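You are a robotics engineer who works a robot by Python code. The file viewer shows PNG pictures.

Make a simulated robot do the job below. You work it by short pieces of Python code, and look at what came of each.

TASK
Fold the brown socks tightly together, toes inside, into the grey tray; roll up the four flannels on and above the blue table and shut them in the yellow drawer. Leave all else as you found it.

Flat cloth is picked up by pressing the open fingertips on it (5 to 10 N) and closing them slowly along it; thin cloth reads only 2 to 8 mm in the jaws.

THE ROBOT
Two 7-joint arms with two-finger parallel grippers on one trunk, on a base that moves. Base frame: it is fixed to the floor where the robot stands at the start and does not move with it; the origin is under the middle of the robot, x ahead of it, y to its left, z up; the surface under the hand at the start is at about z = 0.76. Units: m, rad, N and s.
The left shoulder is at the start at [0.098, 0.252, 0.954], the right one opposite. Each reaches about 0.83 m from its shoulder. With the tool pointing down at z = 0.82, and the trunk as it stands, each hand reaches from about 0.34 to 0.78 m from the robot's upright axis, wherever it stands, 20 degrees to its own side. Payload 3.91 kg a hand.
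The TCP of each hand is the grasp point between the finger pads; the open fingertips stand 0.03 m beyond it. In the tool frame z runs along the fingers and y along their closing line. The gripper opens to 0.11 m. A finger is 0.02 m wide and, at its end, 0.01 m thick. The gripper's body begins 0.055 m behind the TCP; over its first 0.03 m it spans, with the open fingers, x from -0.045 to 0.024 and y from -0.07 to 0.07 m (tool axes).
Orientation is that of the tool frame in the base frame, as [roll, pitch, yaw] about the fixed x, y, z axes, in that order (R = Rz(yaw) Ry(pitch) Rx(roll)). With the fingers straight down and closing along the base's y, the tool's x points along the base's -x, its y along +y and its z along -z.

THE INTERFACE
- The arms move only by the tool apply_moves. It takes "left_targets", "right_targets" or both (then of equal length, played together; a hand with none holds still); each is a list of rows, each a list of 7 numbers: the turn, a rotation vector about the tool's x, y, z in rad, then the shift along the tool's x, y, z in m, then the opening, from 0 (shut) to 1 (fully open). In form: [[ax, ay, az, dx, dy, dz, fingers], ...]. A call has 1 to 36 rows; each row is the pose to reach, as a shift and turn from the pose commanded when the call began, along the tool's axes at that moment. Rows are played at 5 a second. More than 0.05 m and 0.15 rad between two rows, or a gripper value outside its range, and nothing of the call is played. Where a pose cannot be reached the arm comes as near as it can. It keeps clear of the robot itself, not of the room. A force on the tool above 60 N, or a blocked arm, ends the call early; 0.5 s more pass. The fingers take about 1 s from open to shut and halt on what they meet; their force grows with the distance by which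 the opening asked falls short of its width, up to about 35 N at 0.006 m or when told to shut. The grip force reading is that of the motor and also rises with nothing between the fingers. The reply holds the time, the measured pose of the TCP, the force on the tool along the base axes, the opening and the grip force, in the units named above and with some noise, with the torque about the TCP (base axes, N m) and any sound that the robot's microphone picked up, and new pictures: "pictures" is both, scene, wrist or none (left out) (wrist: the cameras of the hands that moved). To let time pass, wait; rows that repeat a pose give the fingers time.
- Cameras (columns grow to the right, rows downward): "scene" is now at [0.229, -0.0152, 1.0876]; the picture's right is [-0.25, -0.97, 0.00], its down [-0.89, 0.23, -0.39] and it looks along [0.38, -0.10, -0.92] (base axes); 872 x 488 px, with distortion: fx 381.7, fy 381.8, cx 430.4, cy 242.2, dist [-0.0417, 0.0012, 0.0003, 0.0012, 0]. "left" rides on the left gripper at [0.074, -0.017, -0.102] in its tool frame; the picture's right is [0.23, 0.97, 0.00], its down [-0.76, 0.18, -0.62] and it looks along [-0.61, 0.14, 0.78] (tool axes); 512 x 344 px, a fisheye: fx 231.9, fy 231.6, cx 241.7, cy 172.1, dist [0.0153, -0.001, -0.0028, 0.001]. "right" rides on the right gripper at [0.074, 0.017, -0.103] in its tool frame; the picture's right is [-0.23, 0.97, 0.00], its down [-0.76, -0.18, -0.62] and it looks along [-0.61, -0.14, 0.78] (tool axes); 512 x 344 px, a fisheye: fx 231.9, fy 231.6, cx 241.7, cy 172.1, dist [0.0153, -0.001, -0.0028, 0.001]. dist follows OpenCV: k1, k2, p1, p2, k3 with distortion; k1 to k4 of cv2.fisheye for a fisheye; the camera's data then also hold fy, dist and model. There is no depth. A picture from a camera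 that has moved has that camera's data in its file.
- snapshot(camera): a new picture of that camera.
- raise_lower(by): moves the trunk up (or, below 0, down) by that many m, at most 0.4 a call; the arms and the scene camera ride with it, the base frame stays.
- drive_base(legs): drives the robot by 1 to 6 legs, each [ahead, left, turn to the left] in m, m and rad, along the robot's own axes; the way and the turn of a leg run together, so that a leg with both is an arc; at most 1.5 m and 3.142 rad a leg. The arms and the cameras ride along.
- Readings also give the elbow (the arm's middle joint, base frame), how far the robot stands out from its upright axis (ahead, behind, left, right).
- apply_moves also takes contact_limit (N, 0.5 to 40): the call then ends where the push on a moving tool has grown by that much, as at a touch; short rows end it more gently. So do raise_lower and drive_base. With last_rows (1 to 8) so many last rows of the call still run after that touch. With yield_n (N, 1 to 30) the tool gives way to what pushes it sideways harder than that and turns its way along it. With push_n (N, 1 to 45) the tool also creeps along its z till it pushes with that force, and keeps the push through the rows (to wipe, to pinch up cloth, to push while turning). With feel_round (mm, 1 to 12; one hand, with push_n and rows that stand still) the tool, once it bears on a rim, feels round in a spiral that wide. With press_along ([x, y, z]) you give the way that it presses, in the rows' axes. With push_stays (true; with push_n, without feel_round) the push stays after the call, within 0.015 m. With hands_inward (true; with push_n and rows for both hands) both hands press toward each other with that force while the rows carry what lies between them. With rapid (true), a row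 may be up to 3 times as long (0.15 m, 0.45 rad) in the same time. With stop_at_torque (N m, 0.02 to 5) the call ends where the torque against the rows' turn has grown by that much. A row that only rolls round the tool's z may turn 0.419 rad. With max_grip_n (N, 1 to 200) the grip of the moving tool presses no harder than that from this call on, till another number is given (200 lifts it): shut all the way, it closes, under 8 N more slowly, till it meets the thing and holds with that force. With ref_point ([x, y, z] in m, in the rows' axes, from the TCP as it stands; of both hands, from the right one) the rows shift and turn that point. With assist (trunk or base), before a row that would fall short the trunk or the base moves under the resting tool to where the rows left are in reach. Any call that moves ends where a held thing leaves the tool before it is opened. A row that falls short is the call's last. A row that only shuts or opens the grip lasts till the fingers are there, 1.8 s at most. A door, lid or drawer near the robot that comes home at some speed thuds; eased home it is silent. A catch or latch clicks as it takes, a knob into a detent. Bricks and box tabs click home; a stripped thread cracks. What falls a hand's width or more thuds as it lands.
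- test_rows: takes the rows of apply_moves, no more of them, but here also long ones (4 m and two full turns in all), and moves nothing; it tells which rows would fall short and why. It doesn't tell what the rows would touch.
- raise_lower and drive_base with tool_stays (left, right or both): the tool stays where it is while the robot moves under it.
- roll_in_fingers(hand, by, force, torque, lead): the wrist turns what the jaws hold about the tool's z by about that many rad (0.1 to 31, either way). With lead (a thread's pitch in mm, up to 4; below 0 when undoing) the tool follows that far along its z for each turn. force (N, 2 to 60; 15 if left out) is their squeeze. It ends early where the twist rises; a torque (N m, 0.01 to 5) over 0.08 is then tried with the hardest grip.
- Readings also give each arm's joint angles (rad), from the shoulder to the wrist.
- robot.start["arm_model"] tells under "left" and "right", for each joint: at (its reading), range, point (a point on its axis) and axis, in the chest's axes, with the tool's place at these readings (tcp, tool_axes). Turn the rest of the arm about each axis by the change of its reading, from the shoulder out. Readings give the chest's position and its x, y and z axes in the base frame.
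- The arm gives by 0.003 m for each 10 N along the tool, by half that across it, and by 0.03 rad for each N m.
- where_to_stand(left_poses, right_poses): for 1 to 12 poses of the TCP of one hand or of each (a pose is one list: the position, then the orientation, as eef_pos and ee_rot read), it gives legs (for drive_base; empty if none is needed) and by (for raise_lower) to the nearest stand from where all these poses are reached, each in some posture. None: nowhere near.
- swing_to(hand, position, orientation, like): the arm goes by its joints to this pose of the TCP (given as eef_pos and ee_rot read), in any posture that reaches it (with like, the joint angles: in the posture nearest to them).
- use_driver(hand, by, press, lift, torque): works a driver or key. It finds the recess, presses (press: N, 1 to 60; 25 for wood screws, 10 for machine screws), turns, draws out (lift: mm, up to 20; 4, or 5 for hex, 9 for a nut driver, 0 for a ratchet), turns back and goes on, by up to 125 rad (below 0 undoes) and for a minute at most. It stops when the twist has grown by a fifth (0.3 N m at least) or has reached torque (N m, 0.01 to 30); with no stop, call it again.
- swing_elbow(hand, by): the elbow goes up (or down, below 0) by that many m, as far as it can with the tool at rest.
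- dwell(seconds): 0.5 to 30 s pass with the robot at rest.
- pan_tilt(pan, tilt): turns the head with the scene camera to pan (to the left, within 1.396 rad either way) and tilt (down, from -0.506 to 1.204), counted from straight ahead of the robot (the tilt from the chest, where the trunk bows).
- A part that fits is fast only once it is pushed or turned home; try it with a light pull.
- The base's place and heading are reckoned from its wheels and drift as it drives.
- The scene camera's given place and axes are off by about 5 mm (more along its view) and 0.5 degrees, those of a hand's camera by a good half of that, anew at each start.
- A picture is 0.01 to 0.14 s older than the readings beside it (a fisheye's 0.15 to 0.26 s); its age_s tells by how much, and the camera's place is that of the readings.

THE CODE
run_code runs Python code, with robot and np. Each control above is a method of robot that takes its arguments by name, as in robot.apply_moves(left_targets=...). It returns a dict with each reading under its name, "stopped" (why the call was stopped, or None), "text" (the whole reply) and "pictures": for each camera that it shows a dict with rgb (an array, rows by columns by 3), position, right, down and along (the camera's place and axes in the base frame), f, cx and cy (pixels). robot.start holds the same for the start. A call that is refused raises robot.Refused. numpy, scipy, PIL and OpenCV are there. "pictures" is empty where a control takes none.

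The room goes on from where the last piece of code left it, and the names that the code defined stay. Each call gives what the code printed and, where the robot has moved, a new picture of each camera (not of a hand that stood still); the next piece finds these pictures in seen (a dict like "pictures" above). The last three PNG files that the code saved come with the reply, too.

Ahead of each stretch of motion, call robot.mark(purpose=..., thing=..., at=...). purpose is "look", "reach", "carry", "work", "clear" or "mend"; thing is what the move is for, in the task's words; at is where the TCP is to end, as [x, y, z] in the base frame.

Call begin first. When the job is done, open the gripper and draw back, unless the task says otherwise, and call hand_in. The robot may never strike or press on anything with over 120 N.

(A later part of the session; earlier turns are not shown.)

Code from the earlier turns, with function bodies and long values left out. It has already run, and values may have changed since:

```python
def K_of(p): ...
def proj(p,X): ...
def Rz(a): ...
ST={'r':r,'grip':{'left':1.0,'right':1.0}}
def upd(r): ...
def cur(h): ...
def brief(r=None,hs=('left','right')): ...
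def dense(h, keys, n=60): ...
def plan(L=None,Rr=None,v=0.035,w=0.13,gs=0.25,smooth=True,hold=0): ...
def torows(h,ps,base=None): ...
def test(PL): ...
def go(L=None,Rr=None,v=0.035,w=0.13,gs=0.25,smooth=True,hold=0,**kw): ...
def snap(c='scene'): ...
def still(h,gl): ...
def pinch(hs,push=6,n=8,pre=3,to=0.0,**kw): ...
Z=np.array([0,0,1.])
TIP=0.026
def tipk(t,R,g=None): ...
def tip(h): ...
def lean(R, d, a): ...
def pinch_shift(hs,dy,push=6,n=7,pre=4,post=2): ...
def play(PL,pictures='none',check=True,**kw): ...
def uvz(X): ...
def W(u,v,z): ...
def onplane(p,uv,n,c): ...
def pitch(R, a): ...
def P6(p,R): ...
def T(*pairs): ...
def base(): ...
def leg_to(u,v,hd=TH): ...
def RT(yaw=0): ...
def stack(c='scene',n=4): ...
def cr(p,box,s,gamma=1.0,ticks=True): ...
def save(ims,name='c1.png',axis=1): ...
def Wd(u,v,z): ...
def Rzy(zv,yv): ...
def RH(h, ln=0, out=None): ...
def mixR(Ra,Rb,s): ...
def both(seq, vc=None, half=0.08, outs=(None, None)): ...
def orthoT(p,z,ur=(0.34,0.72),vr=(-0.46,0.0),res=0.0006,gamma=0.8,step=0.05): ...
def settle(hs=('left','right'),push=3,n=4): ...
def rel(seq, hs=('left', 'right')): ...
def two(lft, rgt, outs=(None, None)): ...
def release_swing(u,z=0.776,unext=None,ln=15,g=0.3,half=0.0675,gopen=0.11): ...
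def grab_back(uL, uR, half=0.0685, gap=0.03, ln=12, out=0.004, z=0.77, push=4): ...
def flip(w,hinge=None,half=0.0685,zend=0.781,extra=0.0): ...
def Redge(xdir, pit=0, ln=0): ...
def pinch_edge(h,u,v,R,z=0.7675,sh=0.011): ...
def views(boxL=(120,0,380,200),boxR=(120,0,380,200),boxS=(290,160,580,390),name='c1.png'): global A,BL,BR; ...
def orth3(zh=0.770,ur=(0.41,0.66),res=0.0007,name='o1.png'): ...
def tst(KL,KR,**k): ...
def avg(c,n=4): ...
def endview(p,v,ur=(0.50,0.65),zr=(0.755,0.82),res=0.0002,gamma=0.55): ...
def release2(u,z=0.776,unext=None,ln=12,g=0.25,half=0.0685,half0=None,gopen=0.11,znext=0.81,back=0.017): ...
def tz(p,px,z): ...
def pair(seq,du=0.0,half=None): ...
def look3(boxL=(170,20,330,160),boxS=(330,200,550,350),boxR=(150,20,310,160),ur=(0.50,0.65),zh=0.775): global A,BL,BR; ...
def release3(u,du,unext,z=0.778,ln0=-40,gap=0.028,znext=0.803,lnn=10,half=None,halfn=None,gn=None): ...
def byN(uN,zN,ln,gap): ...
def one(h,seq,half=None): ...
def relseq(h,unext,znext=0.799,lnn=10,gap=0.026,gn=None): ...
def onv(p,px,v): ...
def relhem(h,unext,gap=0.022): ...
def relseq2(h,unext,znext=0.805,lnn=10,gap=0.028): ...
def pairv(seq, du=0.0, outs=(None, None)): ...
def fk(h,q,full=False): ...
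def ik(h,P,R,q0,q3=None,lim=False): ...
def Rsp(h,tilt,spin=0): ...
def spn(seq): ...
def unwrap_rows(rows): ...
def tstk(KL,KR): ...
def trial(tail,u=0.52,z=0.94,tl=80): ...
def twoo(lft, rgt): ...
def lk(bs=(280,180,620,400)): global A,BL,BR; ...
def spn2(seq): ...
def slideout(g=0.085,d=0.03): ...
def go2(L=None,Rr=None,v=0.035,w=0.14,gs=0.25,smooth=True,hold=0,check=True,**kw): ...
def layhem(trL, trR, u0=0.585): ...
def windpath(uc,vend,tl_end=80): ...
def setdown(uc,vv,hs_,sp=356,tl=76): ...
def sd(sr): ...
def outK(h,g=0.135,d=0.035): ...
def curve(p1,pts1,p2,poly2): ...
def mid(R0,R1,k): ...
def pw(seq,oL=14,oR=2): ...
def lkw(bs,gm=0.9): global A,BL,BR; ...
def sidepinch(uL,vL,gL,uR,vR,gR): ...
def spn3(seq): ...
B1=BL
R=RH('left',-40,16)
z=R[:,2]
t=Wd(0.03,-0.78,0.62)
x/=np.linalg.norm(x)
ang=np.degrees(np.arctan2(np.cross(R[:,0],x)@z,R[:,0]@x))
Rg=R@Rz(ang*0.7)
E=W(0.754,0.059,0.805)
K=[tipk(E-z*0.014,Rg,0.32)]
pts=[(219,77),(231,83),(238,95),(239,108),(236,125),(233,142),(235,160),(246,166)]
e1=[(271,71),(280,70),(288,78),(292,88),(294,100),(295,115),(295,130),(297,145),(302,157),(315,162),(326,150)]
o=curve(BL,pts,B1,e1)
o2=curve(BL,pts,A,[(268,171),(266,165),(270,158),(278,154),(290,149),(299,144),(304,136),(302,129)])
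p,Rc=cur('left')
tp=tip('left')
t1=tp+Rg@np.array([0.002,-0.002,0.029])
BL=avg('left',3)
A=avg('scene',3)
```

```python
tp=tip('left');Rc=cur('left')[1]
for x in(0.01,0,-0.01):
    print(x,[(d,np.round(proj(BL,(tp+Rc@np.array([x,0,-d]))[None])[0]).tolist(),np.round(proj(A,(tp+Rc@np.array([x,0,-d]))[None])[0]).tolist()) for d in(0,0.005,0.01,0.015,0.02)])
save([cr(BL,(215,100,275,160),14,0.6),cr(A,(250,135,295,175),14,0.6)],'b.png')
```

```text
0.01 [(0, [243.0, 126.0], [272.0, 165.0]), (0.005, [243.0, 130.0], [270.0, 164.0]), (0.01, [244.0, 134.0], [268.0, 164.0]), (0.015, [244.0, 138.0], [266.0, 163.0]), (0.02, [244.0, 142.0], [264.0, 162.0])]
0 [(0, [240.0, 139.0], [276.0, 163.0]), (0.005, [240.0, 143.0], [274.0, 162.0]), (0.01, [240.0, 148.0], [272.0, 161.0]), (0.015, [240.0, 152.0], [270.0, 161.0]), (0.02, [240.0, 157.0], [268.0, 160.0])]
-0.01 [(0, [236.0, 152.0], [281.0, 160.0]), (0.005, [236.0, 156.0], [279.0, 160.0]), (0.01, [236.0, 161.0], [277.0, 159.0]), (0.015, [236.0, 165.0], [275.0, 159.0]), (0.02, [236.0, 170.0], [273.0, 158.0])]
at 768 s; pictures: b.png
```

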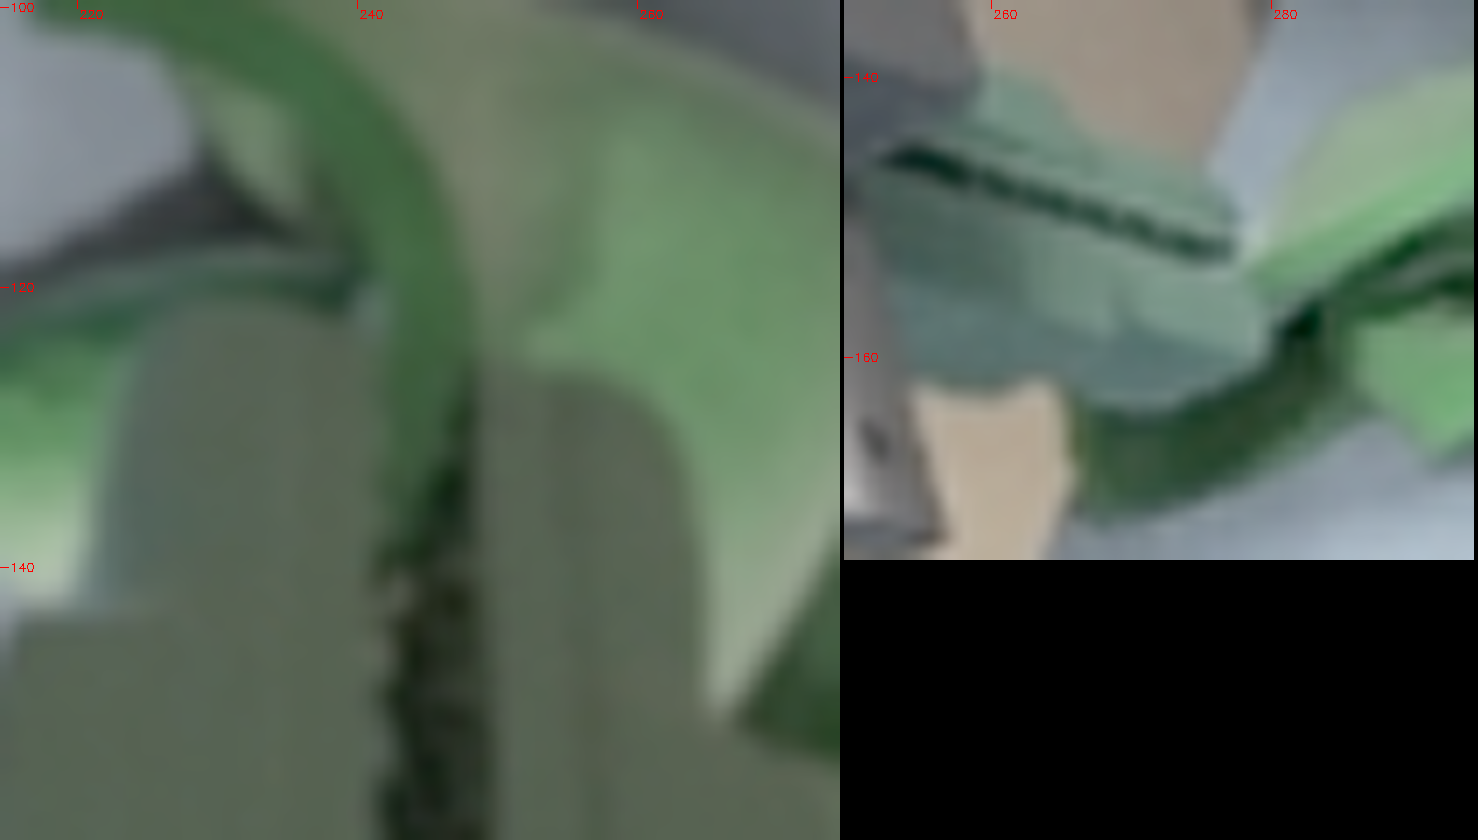

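```python
t2=t1+Rg@np.array([0.001,0.008,0.014])
robot.mark(purpose="mend",thing="shallow hold on the green flannel",at=list(t2-Rg[:,2]*TIP))
go2([tipk(t1+Rg@np.array([0,0.003,0.001]),Rg,0.15),tipk(t2,Rg,0.16),tipk(t2,Rg,0.0)],None,v=0.008,gs=0.07,hold=2);brief(hs=('left',))
BL=avg('left',3);A=avg('scene',3)
save([cr(BL,(200,85,290,175),8,0.6),cr(A,(245,125,320,180),9,0.6)],'b.png')
```

```text
t 770.6 stopped None
  left [0.7082, 0.2836, 0.8044] [2.496, 0.412, 1.939] F [0.2, 0.4, -0.2] gap 0.0028 gF 35.0 q [2.091, 0.707, -1.791, 1.22, 1.501, -0.565, -0.778]
  >> left joints allow a turn about the tool's z of: [2.094, -3.84]
at 771 s; pictures: scene, left, b.png
```

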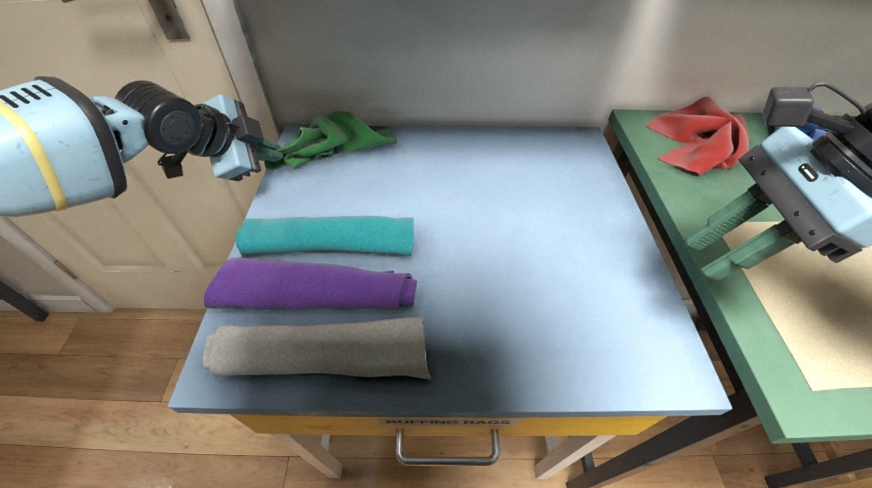

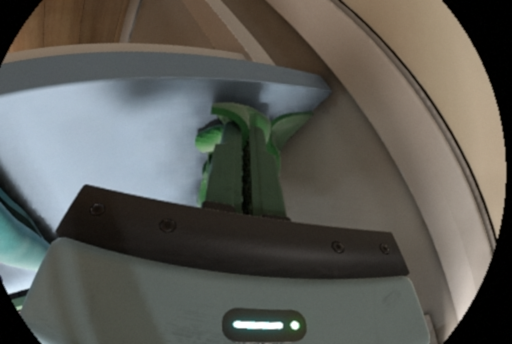

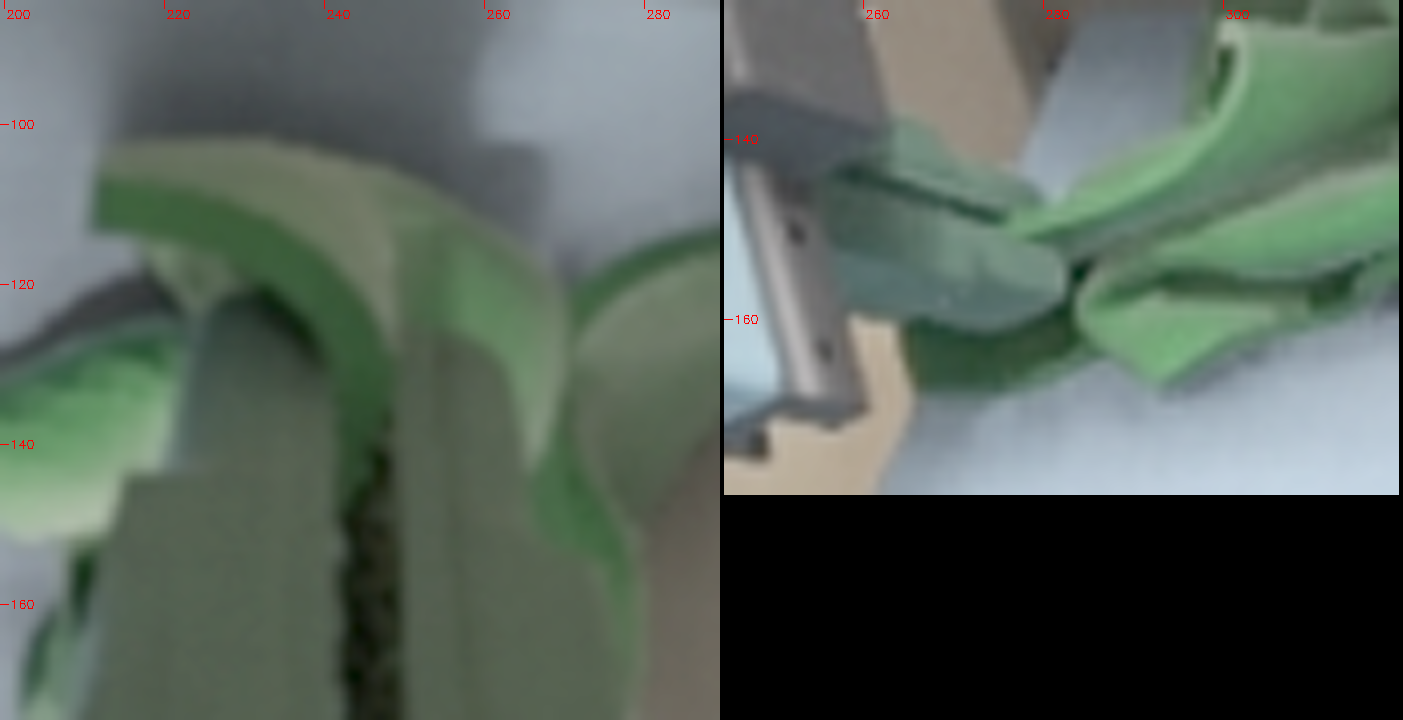

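```python
K=[tipk(W(0.762,0.035,0.825),mid(Rg,RH('left',-40,14),0.4),0),tipk(W(0.75,-0.04,0.865),RH('left',-40,14),0),tipk(W(0.72,-0.15,0.905),RH('left',-40,14),0),
   tipk(W(0.67,-0.255,0.945),RH('left',-38,16),0),tipk(W(0.61,-0.31,1.01),RH('left',-30,18),0),tipk(W(0.545,-0.30,1.068),RH('left',-20,18),0),tipk(W(0.50,-0.275,1.08),RH('left',-10,16),0)]
print(go2(K,None,v=0.028,check='only'))
robot.mark(purpose="carry",thing="green flannel",at=list(W(0.50,-0.275,1.11)))
go2(K,None,v=0.028,hold=3);brief(hs=('left',))
A=avg('scene',3);BR=avg('right',3);BL=avg('left',2)
save([cr(BR,(0,0,512,344),2,0.7)],'b.png')
```

```text
24
t 776.1 stopped None
  left [0.5553, -0.1128, 1.1054] [2.962, 0.27, 1.82] F [0.0, 0.3, -0.5] gap 0.0025 gF 35.0 q [2.648, 0.171, -1.456, 1.491, 1.934, -1.489, -0.204]
  >> left joints allow a turn about the tool's z of: [2.793, -2.967]
at 776 s; pictures: scene, left, b.png
```

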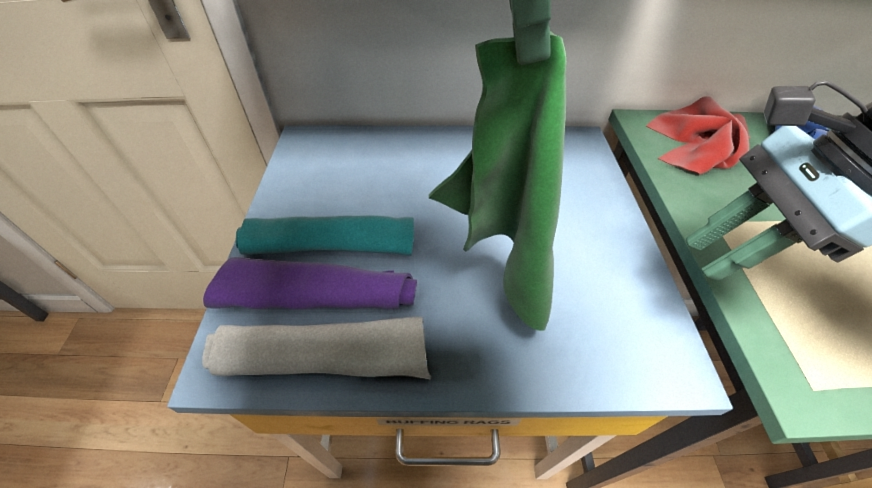

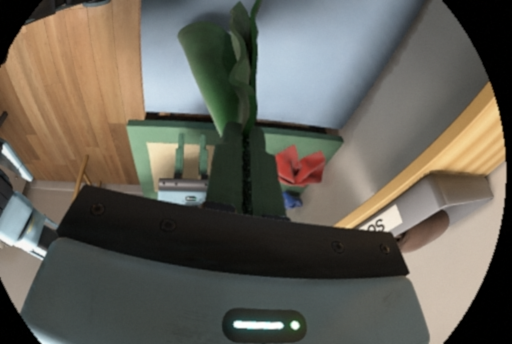

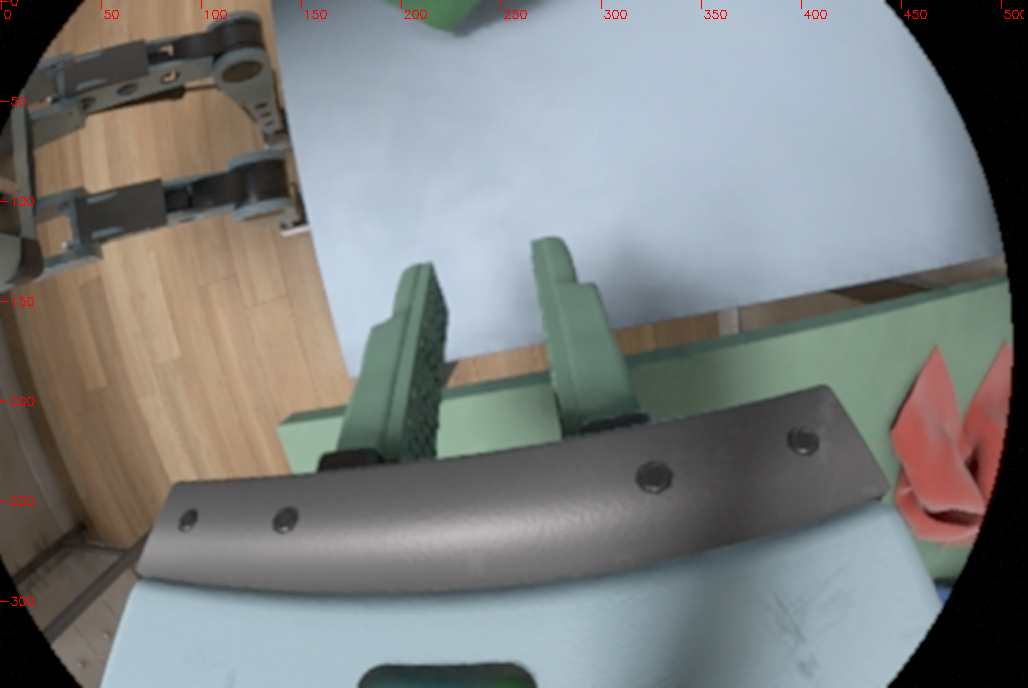

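```python
save([cr(A,(400,0,620,345),3,0.55),cr(BL,(160,0,300,150),6,0.5)],'a.png')
print(uvz(tip('left')))
for a,b in(((430,196),(261,0)),((466,250),(239,2)),((540,330),(179,34))): print(T((A,a),(BL,b)))
print(T((A,(540,330)),(BR,(226,17))))
```

```text
[ 0.5024 -0.2773  1.0807]
(array([ 0.5238, -0.2143,  0.9391]), [array([ 4.6, -1.6]), array([-0.1, -4.6])])
(array([ 0.5177, -0.2482,  0.8559]), [array([-2.8,  0.8]), array([-0. ,  2.3])])
(array([ 0.4404, -0.3294,  0.8066]), [array([-4.7,  1.5]), array([0.2, 3.2])])
(array([ 0.4726, -0.3482,  0.756 ]), [array([-2.7, -3.4]), array([-2.6,  3.2])])
at 776 s; pictures: a.png
```

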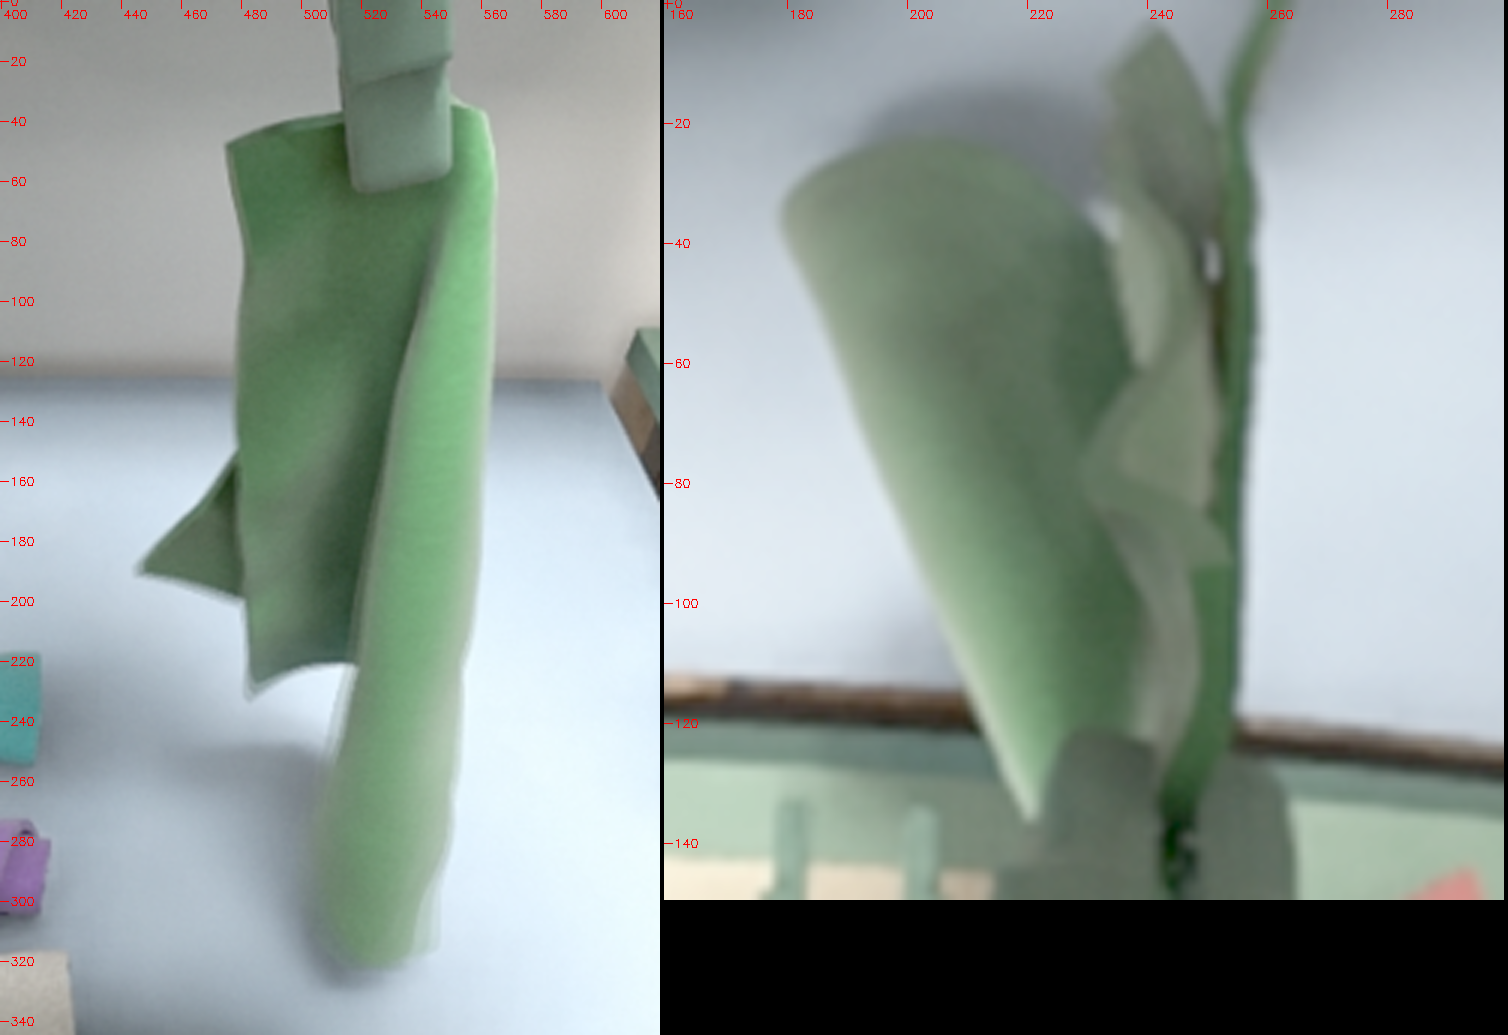

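```python
def Rhor(az,dn=0):
    # right hand level, camera up; az: heading of the fingers from +v toward +u; dn: fingers point down by that
    z=Wd(np.sin(np.radians(az))*np.cos(np.radians(dn)),np.cos(np.radians(az))*np.cos(np.radians(dn)),-np.sin(np.radians(dn)))
    x=Z-(Z@z)*z;x/=np.linalg.norm(x);return np.stack([x,np.cross(z,x),z],1)
RL0=RH('left',-10,16)
KL=[tipk(W(0.495,-0.275,1.085),RL0@Rz(50),0),tipk(W(0.49,-0.272,1.09),RL0@Rz(100),0),tipk(W(0.485,-0.27,1.095),RL0@Rz(150),0)]
for az in(0,-10,-20,-30):
    R1=Rhor(az,10)
    KR=[tipk(W(0.485,-0.47,0.905),mid(cur('right')[1],R1,0.33),0.28),tipk(W(0.495,-0.445,0.93),mid(cur('right')[1],R1,0.67),0.3),tipk(W(0.505,-0.42,0.955),R1,0.32)]
    print(az,tstk(KL,KR))
    print(az,tstk(None,KR+[tipk(W(0.49,-0.31,0.95),R1,0.32)]))
print([ (j['range']) for j in robot.start['arm_model']['right']['joints']] if 'joints' in robot.start['arm_model']['right'] else robot.start['arm_model']['right'].keys())
```

```text
0 every row is in reach
0 every row is in reach
-10 every row is in reach
-10 every row is in reach
-20 every row is in reach
-20 every row is in reach
-30 every row is in reach
-30 every row is in reach
dict_keys(['at', 'range', 'point', 'axis', 'slides', 'tcp', 'tool_axes'])
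at 779 s; pictures: scene
```

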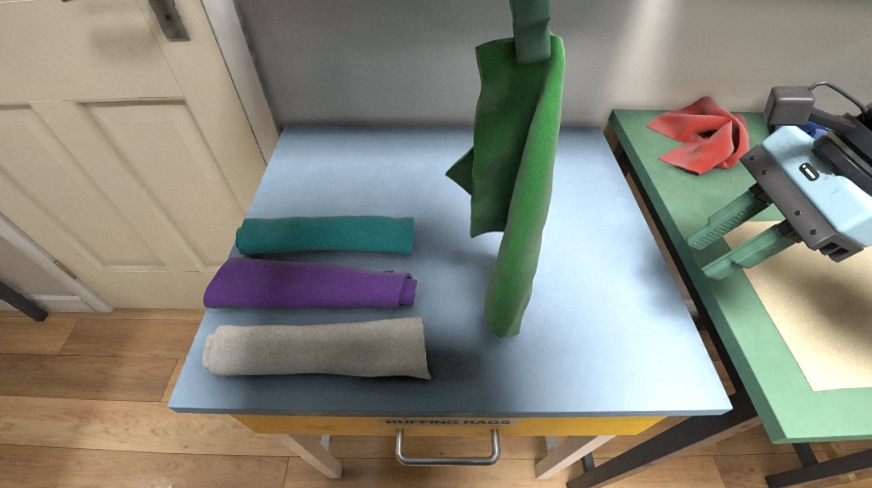

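```python
R1=Rhor(-20,10)
KR=[tipk(W(0.487,-0.475,0.908),mid(cur('right')[1],R1,0.33),0.28),tipk(W(0.50,-0.45,0.932),mid(cur('right')[1],R1,0.67),0.3),tipk(W(0.515,-0.42,0.955),R1,0.32)]
robot.mark(purpose="reach",thing="second corner of the green flannel",at=list(W(0.525,-0.448,0.96)))
go2(KL,KR,v=0.025,w=0.11,hold=5);brief()
print([ (k,v) for k,v in ST['r'].items() if 'elbow' in k])
A=avg('scene',2);BR=avg('right',2);BL=avg('left',2)
save([cr(A,(400,0,700,345),2.5,0.55),cr(BR,(130,0,380,300),2.9,0.5)],'a.png')
```

```text
t 785.5 stopped None
  left [0.5361, -0.1105, 1.1195] [-3.129, -0.328, -0.779] F [0.5, 0.3, -0.7] gap 0.0025 gF 34.9 q [2.506, 0.159, -1.206, 1.541, 1.785, -1.682, -2.737]
  right [0.6301, -0.2718, 0.9596] [3.121, -1.393, 2.238] F [-0.1, -0.2, 0.1] gap 0.0347 gF 0.0 q [2.108, 1.019, -1.655, 1.482, -0.176, 1.431, -1.677]
  >> left joints allow a turn about the tool's z of: [0.175, -4.189]
  >> right joints allow a turn about the tool's z of: [5.061, -1.571]
[('left_elbow', [0.369, 0.1821, 1.168]), ('right_elbow', [0.5019, -0.6108, 1.0319])]
at 786 s; pictures: scene, right, left, a.png
```

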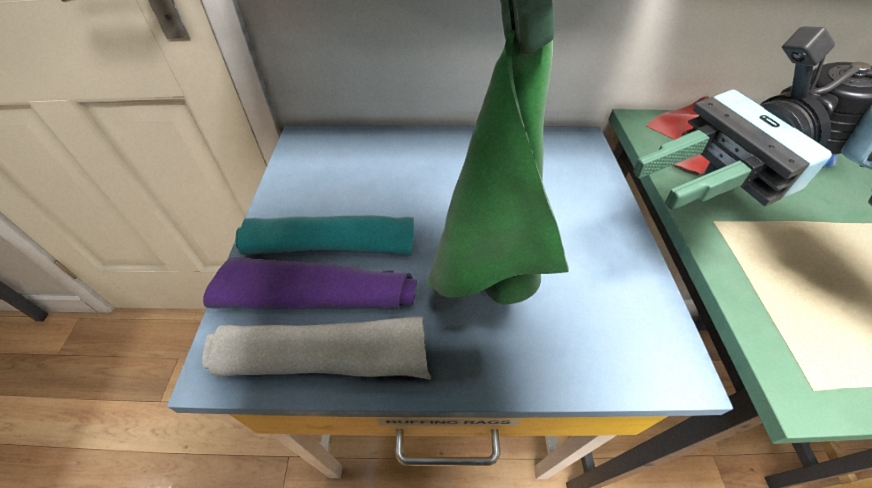

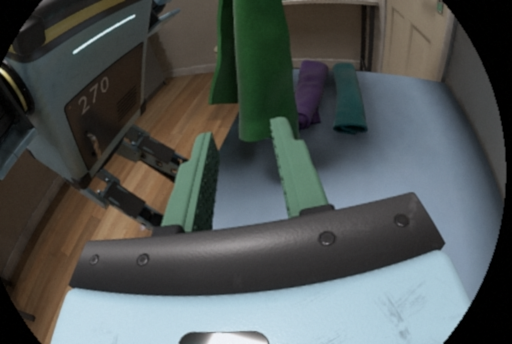

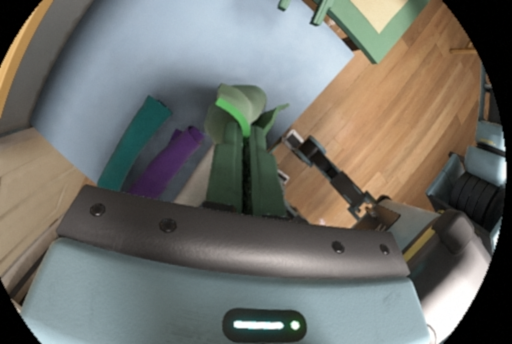

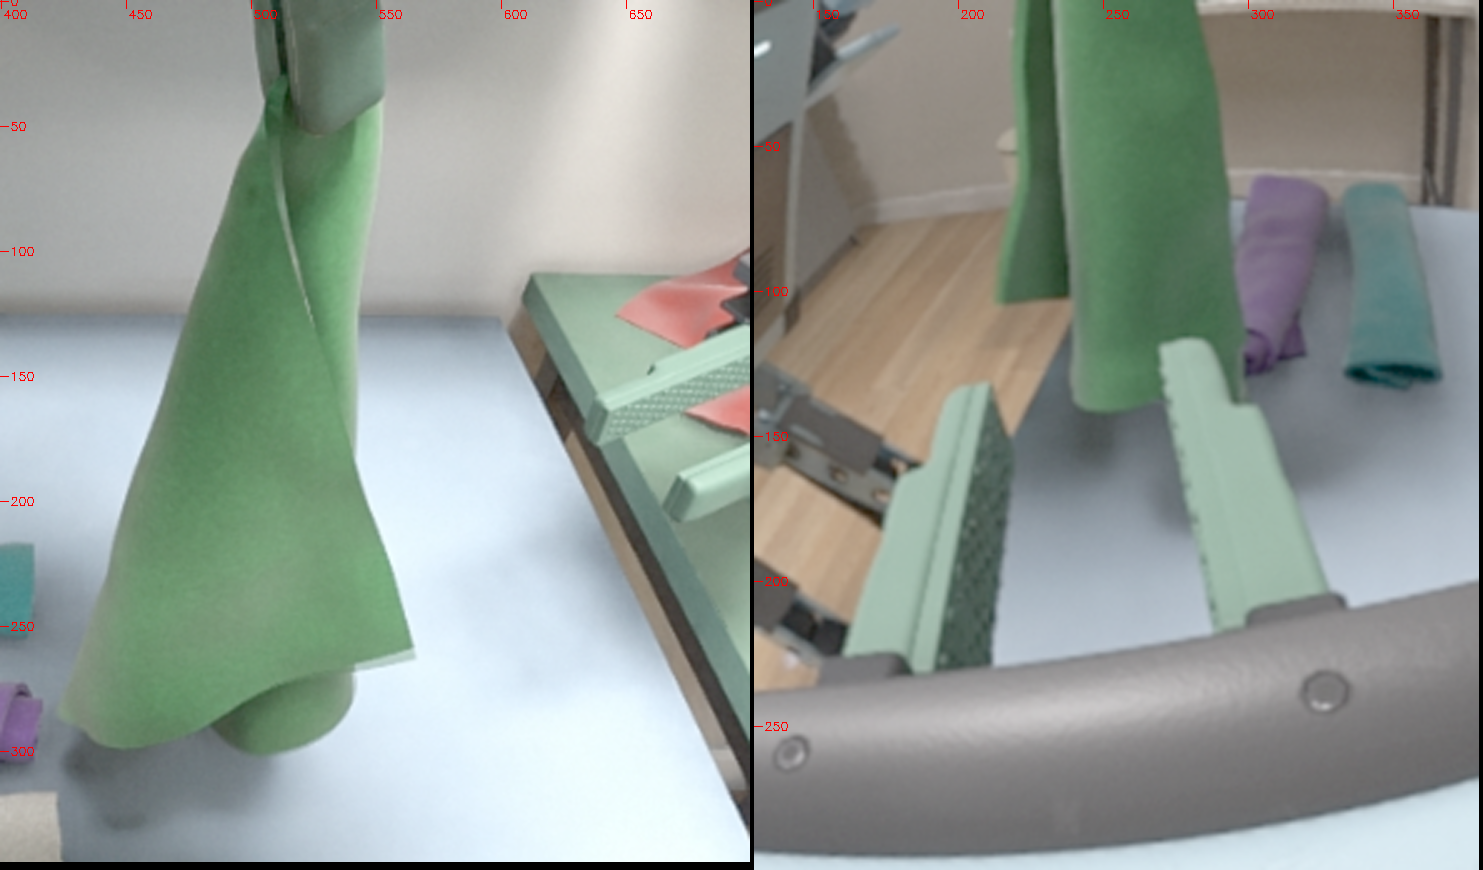

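```python
A=avg('scene',2);BR=avg('right',2);BL=avg('left',2)
A2=snap('scene');print(np.abs(A2['rgb'].astype(float)-A['rgb'])[50:320,400:600].mean())
save([cr(A,(400,0,620,320),3,0.55),cr(BR,(190,0,310,160),6,0.5)],'a.png');save([cr(BL,(190,60,310,160),6,0.6)],'b.png')
```

```text
2.377574074074074
at 789 s; pictures: a.png, b.png
```

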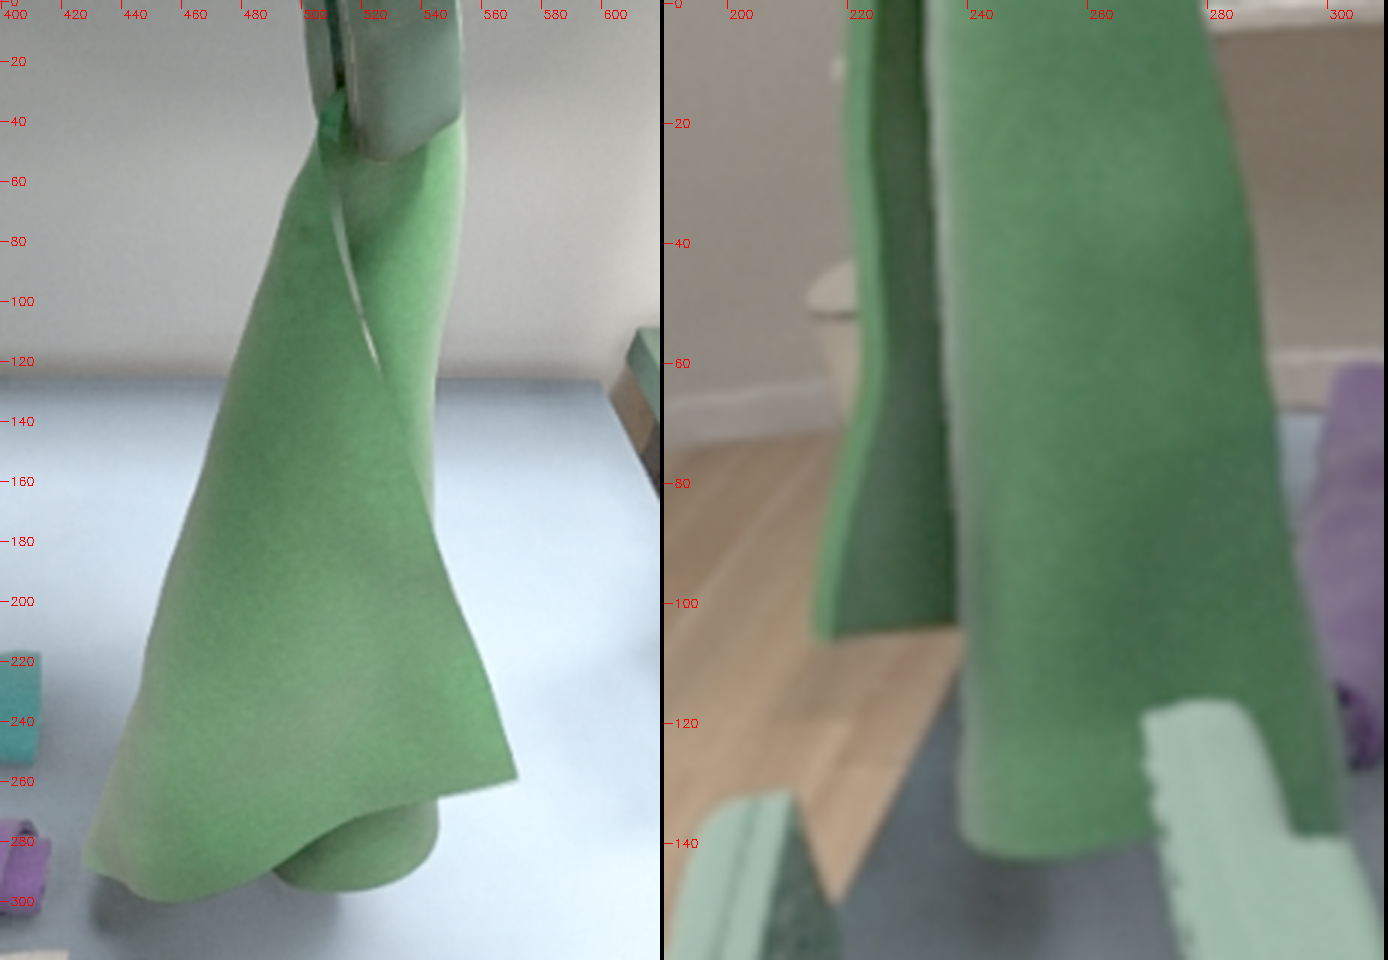

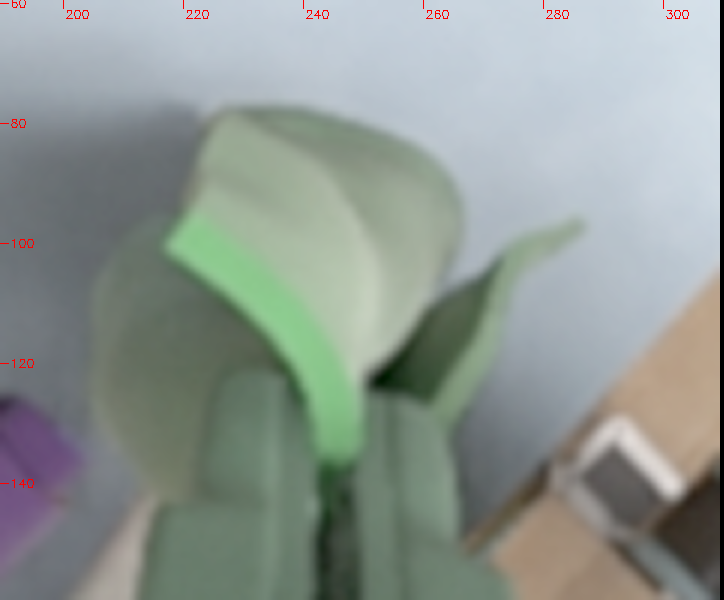

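```python
print(T((A,(572,259)),(BR,(216,106)),(BL,(287,97))))
print(T((BR,(216,106)),(BL,(287,97))))
o=curve(A,[(572,259),(565,232),(558,212),(550,190),(543,170),(532,138)],BR,[(216,106),(217,95),(221,78),(224,60),(224,40),(222,20),(221,0)])
print(T((A,(540,266)),(BR,(238,103))),T((A,(520,269)),(BR,(238,103))))
print(uvz(tip('left')),uvz(tip('right')))
```

```text
(array([ 0.4491, -0.3364,  0.9273]), [array([-2.3,  2.3]), array([-1.6, -1.7]), array([-0.4, -2.6])])
(array([ 0.447 , -0.334 ,  0.9233]), [array([-1.5,  0.1]), array([-1.1, -0.4])])
(572, 259) [216. 106.] [ 0.4521 -0.3393  0.9269]
(565, 232) [221.  78.] [ 0.4614 -0.3278  0.9534]
(558, 212) [224.  56.] [ 0.4665 -0.3176  0.9731]
(550, 190) [223.  31.] [ 0.4674 -0.3053  0.997 ]
(543, 170) [221.  10.] [ 0.4673 -0.2951  1.0173]
(532, 138) [221.   0.] [ 0.4722 -0.287   1.0328]
(array([ 0.4608, -0.3129,  0.9094]), [array([-2.7, -3.3]), array([-2.7,  2.1])]) (array([ 0.4578, -0.2974,  0.9024]), [array([0.4, 0.5]), array([ 0.4, -0.3])])
[ 0.4846 -0.2696  1.0949] [ 0.5143 -0.4201  0.955 ]
at 789 s; pictures: none, as the robot has not moved
```

```python
R2=Rhor(6,26);E=W(0.461,-0.321,0.958);z=R2[:,2]
robot.mark(purpose="reach",thing="second corner of the green flannel",at=list(E-z*0.015))
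go2(None,[tipk(W(0.475,-0.38,0.97),mid(R1,R2,0.6),0.28),tipk(E-z*0.018,R2,0.25)],v=0.024,w=0.12,hold=2);brief(hs=('right',))
A=avg('scene',2);BR=avg('right',2);BL=avg('left',2)
save([cr(A,(480,100,680,320),3.6,0.55),cr(BR,(170,0,320,200),4.5,0.5)],'a.png');save([cr(BL,(190,30,340,160),5,0.6)],'b.png')
```

```text
t 790.5 stopped None
  right [0.5426, -0.2113, 0.978] [-3.138, -1.119, 1.758] F [-0.9, -0.2, 0.3] gap 0.0286 gF 0.1 q [2.412, 1.222, -1.813, 2.196, -0.674, 0.625, -0.951]
  >> right joints allow a turn about the tool's z of: [4.363, -2.269]
at 791 s; pictures: scene, right, a.png, b.png
```

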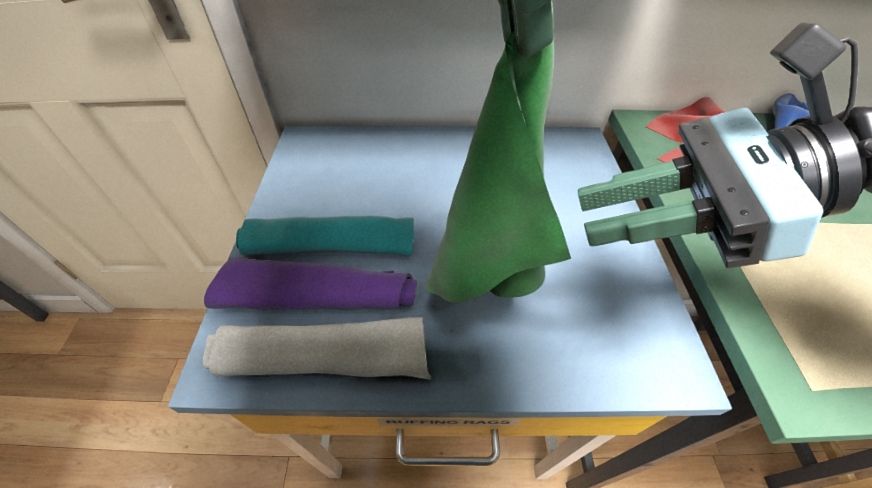

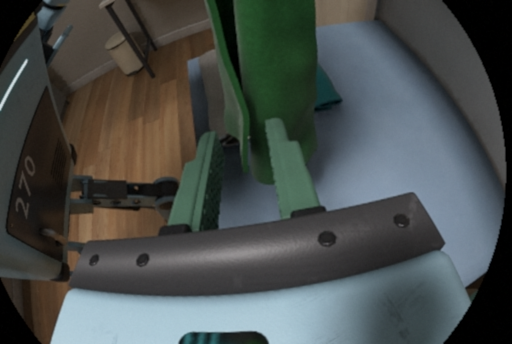

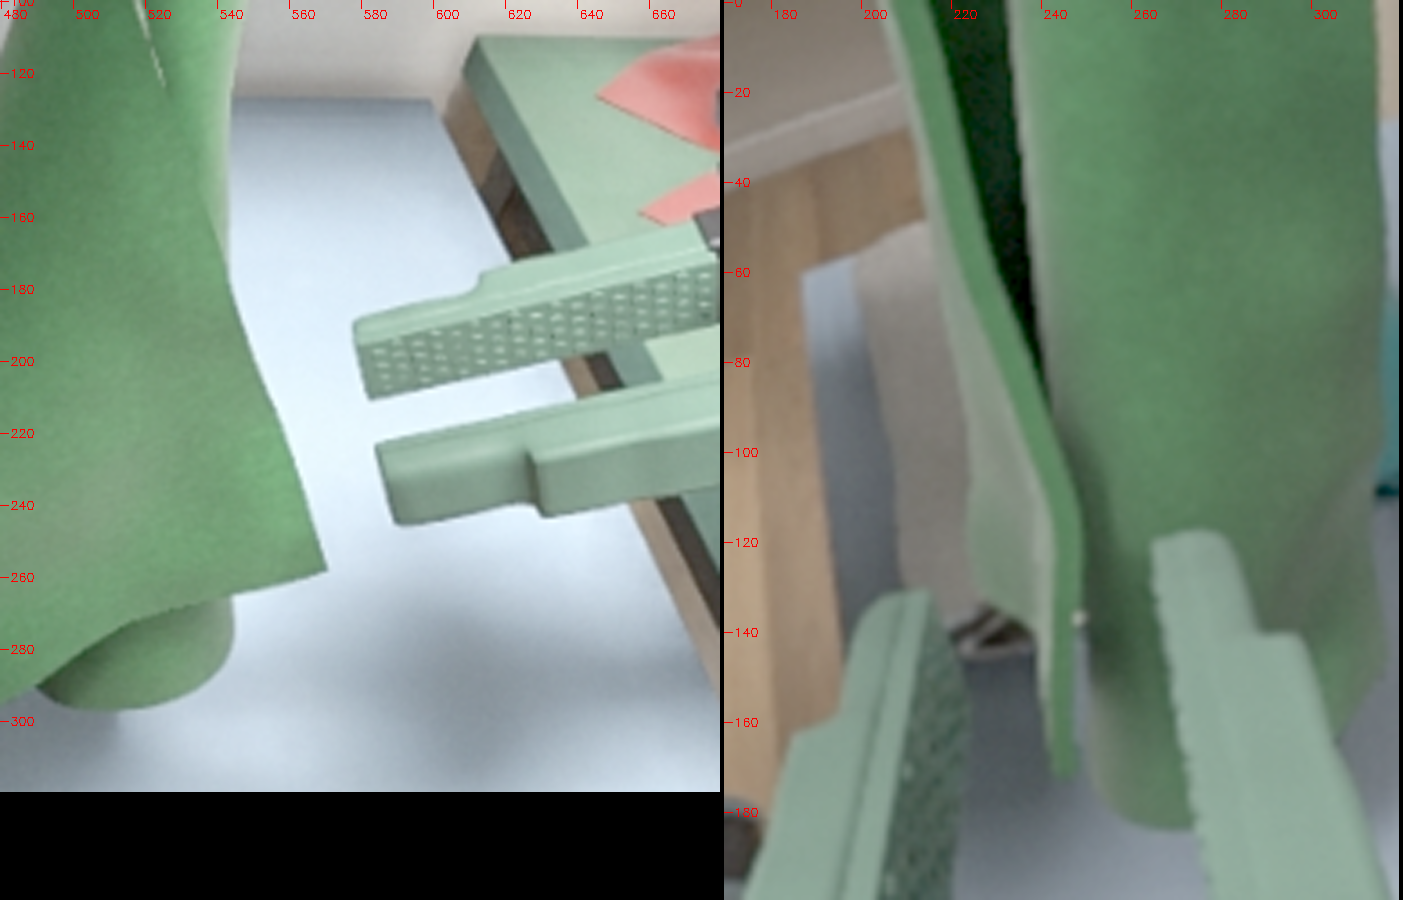

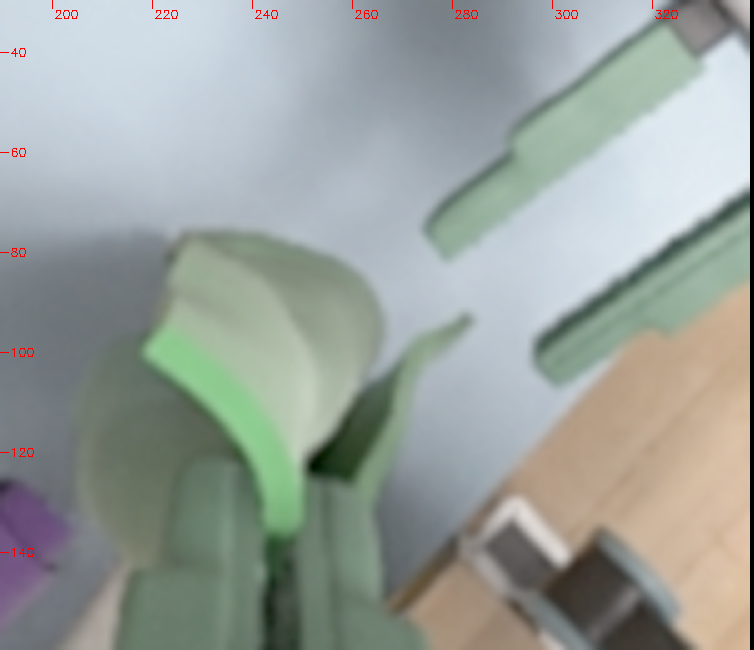

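```python
t1=E+z*0.016+R2[:,0]*0.001
robot.mark(purpose="reach",thing="second corner of the green flannel",at=list(t1-z*TIP))
go2(None,[tipk(t1,R2,0.19),tipk(t1,R2,0)],v=0.012,gs=0.07,hold=2);brief(hs=('right',))
A=avg('scene',2);BR=avg('right',2);BL=avg('left',2)
save([cr(A,(480,100,680,320),3.6,0.55),cr(BR,(170,0,320,200),4.5,0.5)],'a.png')
```

```text
t 797.8 stopped None
  right [0.5364, -0.1802, 0.9626] [-3.135, -1.119, 1.754] F [-0.9, 0.0, 0.3] gap 0.0034 gF 7.9 q [2.382, 1.129, -1.836, 2.203, -0.737, 0.518, -0.897]
  >> right joints allow a turn about the tool's z of: [2.967, -2.269]
at 798 s; pictures: scene, right, a.png
```

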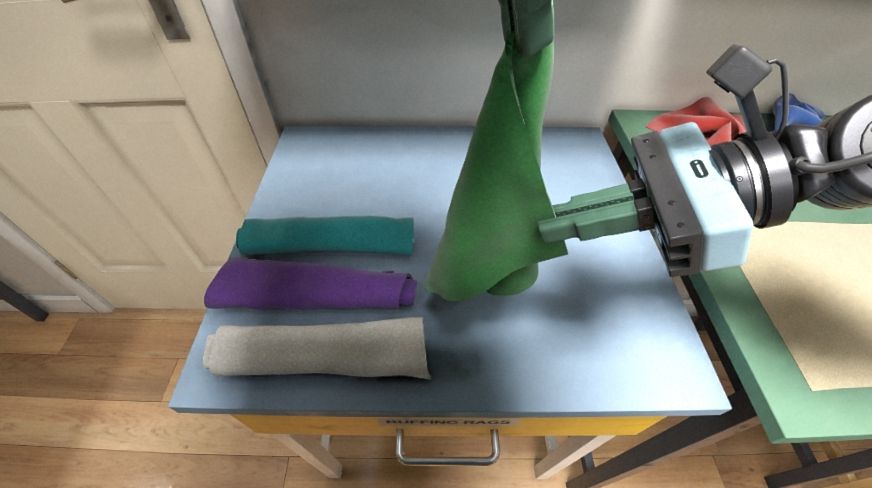

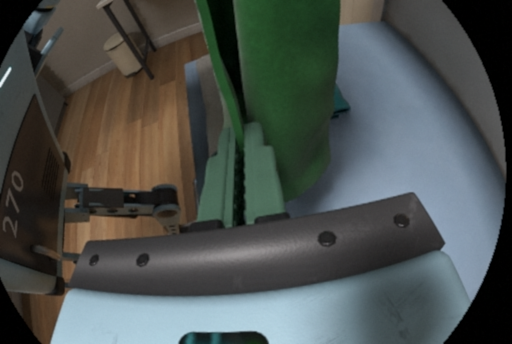

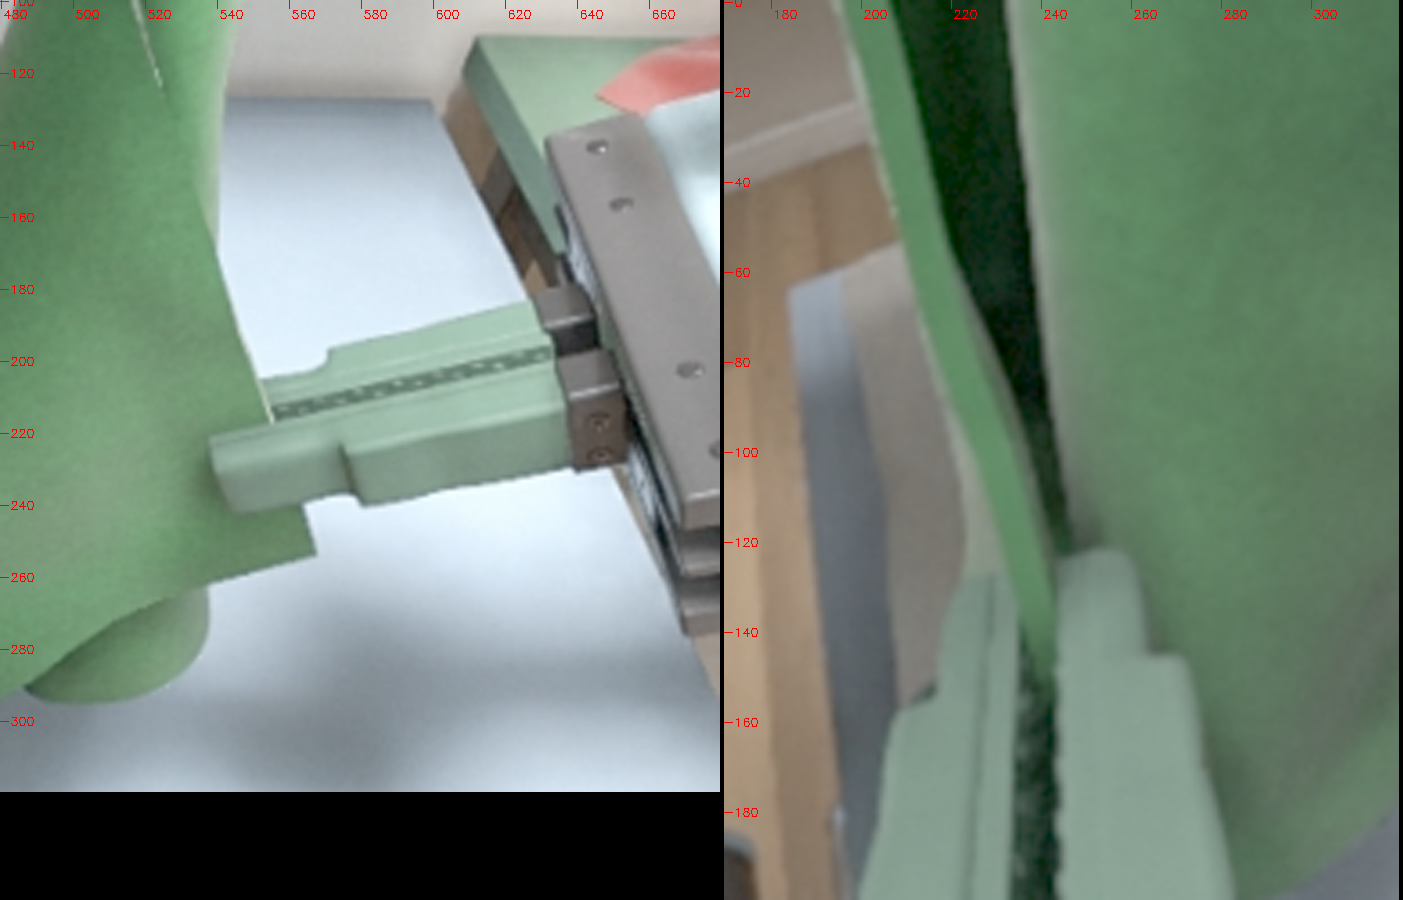

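```python
RRf=RH('right',0,4);RLf=RH('left',0,14)
KL=[tipk(W(0.476,-0.265,1.09),mid(RL0,RLf,0.25)@Rz(105),0),tipk(W(0.466,-0.26,1.08),mid(RL0,RLf,0.5)@Rz(58),0),tipk(W(0.455,-0.256,1.066),mid(RL0,RLf,0.8)@Rz(20),0),tipk(W(0.445,-0.254,1.05),RLf,0)]
KR=[tipk(W(0.46,-0.33,0.962),mid(R2,RRf,0.12),0),tipk(W(0.455,-0.365,0.982),mid(R2,RRf,0.35),0),tipk(W(0.45,-0.398,1.013),mid(R2,RRf,0.68),0),tipk(W(0.445,-0.416,1.046),RRf,0)]
print(go2(KL,KR,v=0.025,w=0.12,check='only'))
robot.mark(purpose="work",thing="green flannel, spread between the hands",at=list(W(0.445,-0.335,1.08)))
go2(KL,KR,v=0.025,w=0.12,hold=2);brief()
A=avg('scene',2);BR=avg('right',2);BL=avg('left',2)
save([cr(A,(400,0,760,400),2.4,0.6)],'a.png')
```

```text
24
t 803.1 stopped None
  left [0.4982, -0.1069, 1.0749] [-3.136, 0.243, 1.873] F [0.4, 0.1, -0.3] gap 0.0025 gF 34.7 q [2.646, 0.251, -1.496, 1.663, 2.1, -1.471, -0.105]
  right [0.5472, -0.2699, 1.0729] [3.136, -0.07, 1.869] F [0.6, 0.4, -0.7] gap 0.0034 gF 7.6 q [2.726, 0.848, -1.581, 1.955, -1.028, 1.744, -0.394]
  >> left joints allow a turn about the tool's z of: [2.967, -2.094]
  >> right joints allow a turn about the tool's z of: [3.491, -2.618]
at 803 s; pictures: scene, right, left, a.png
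```

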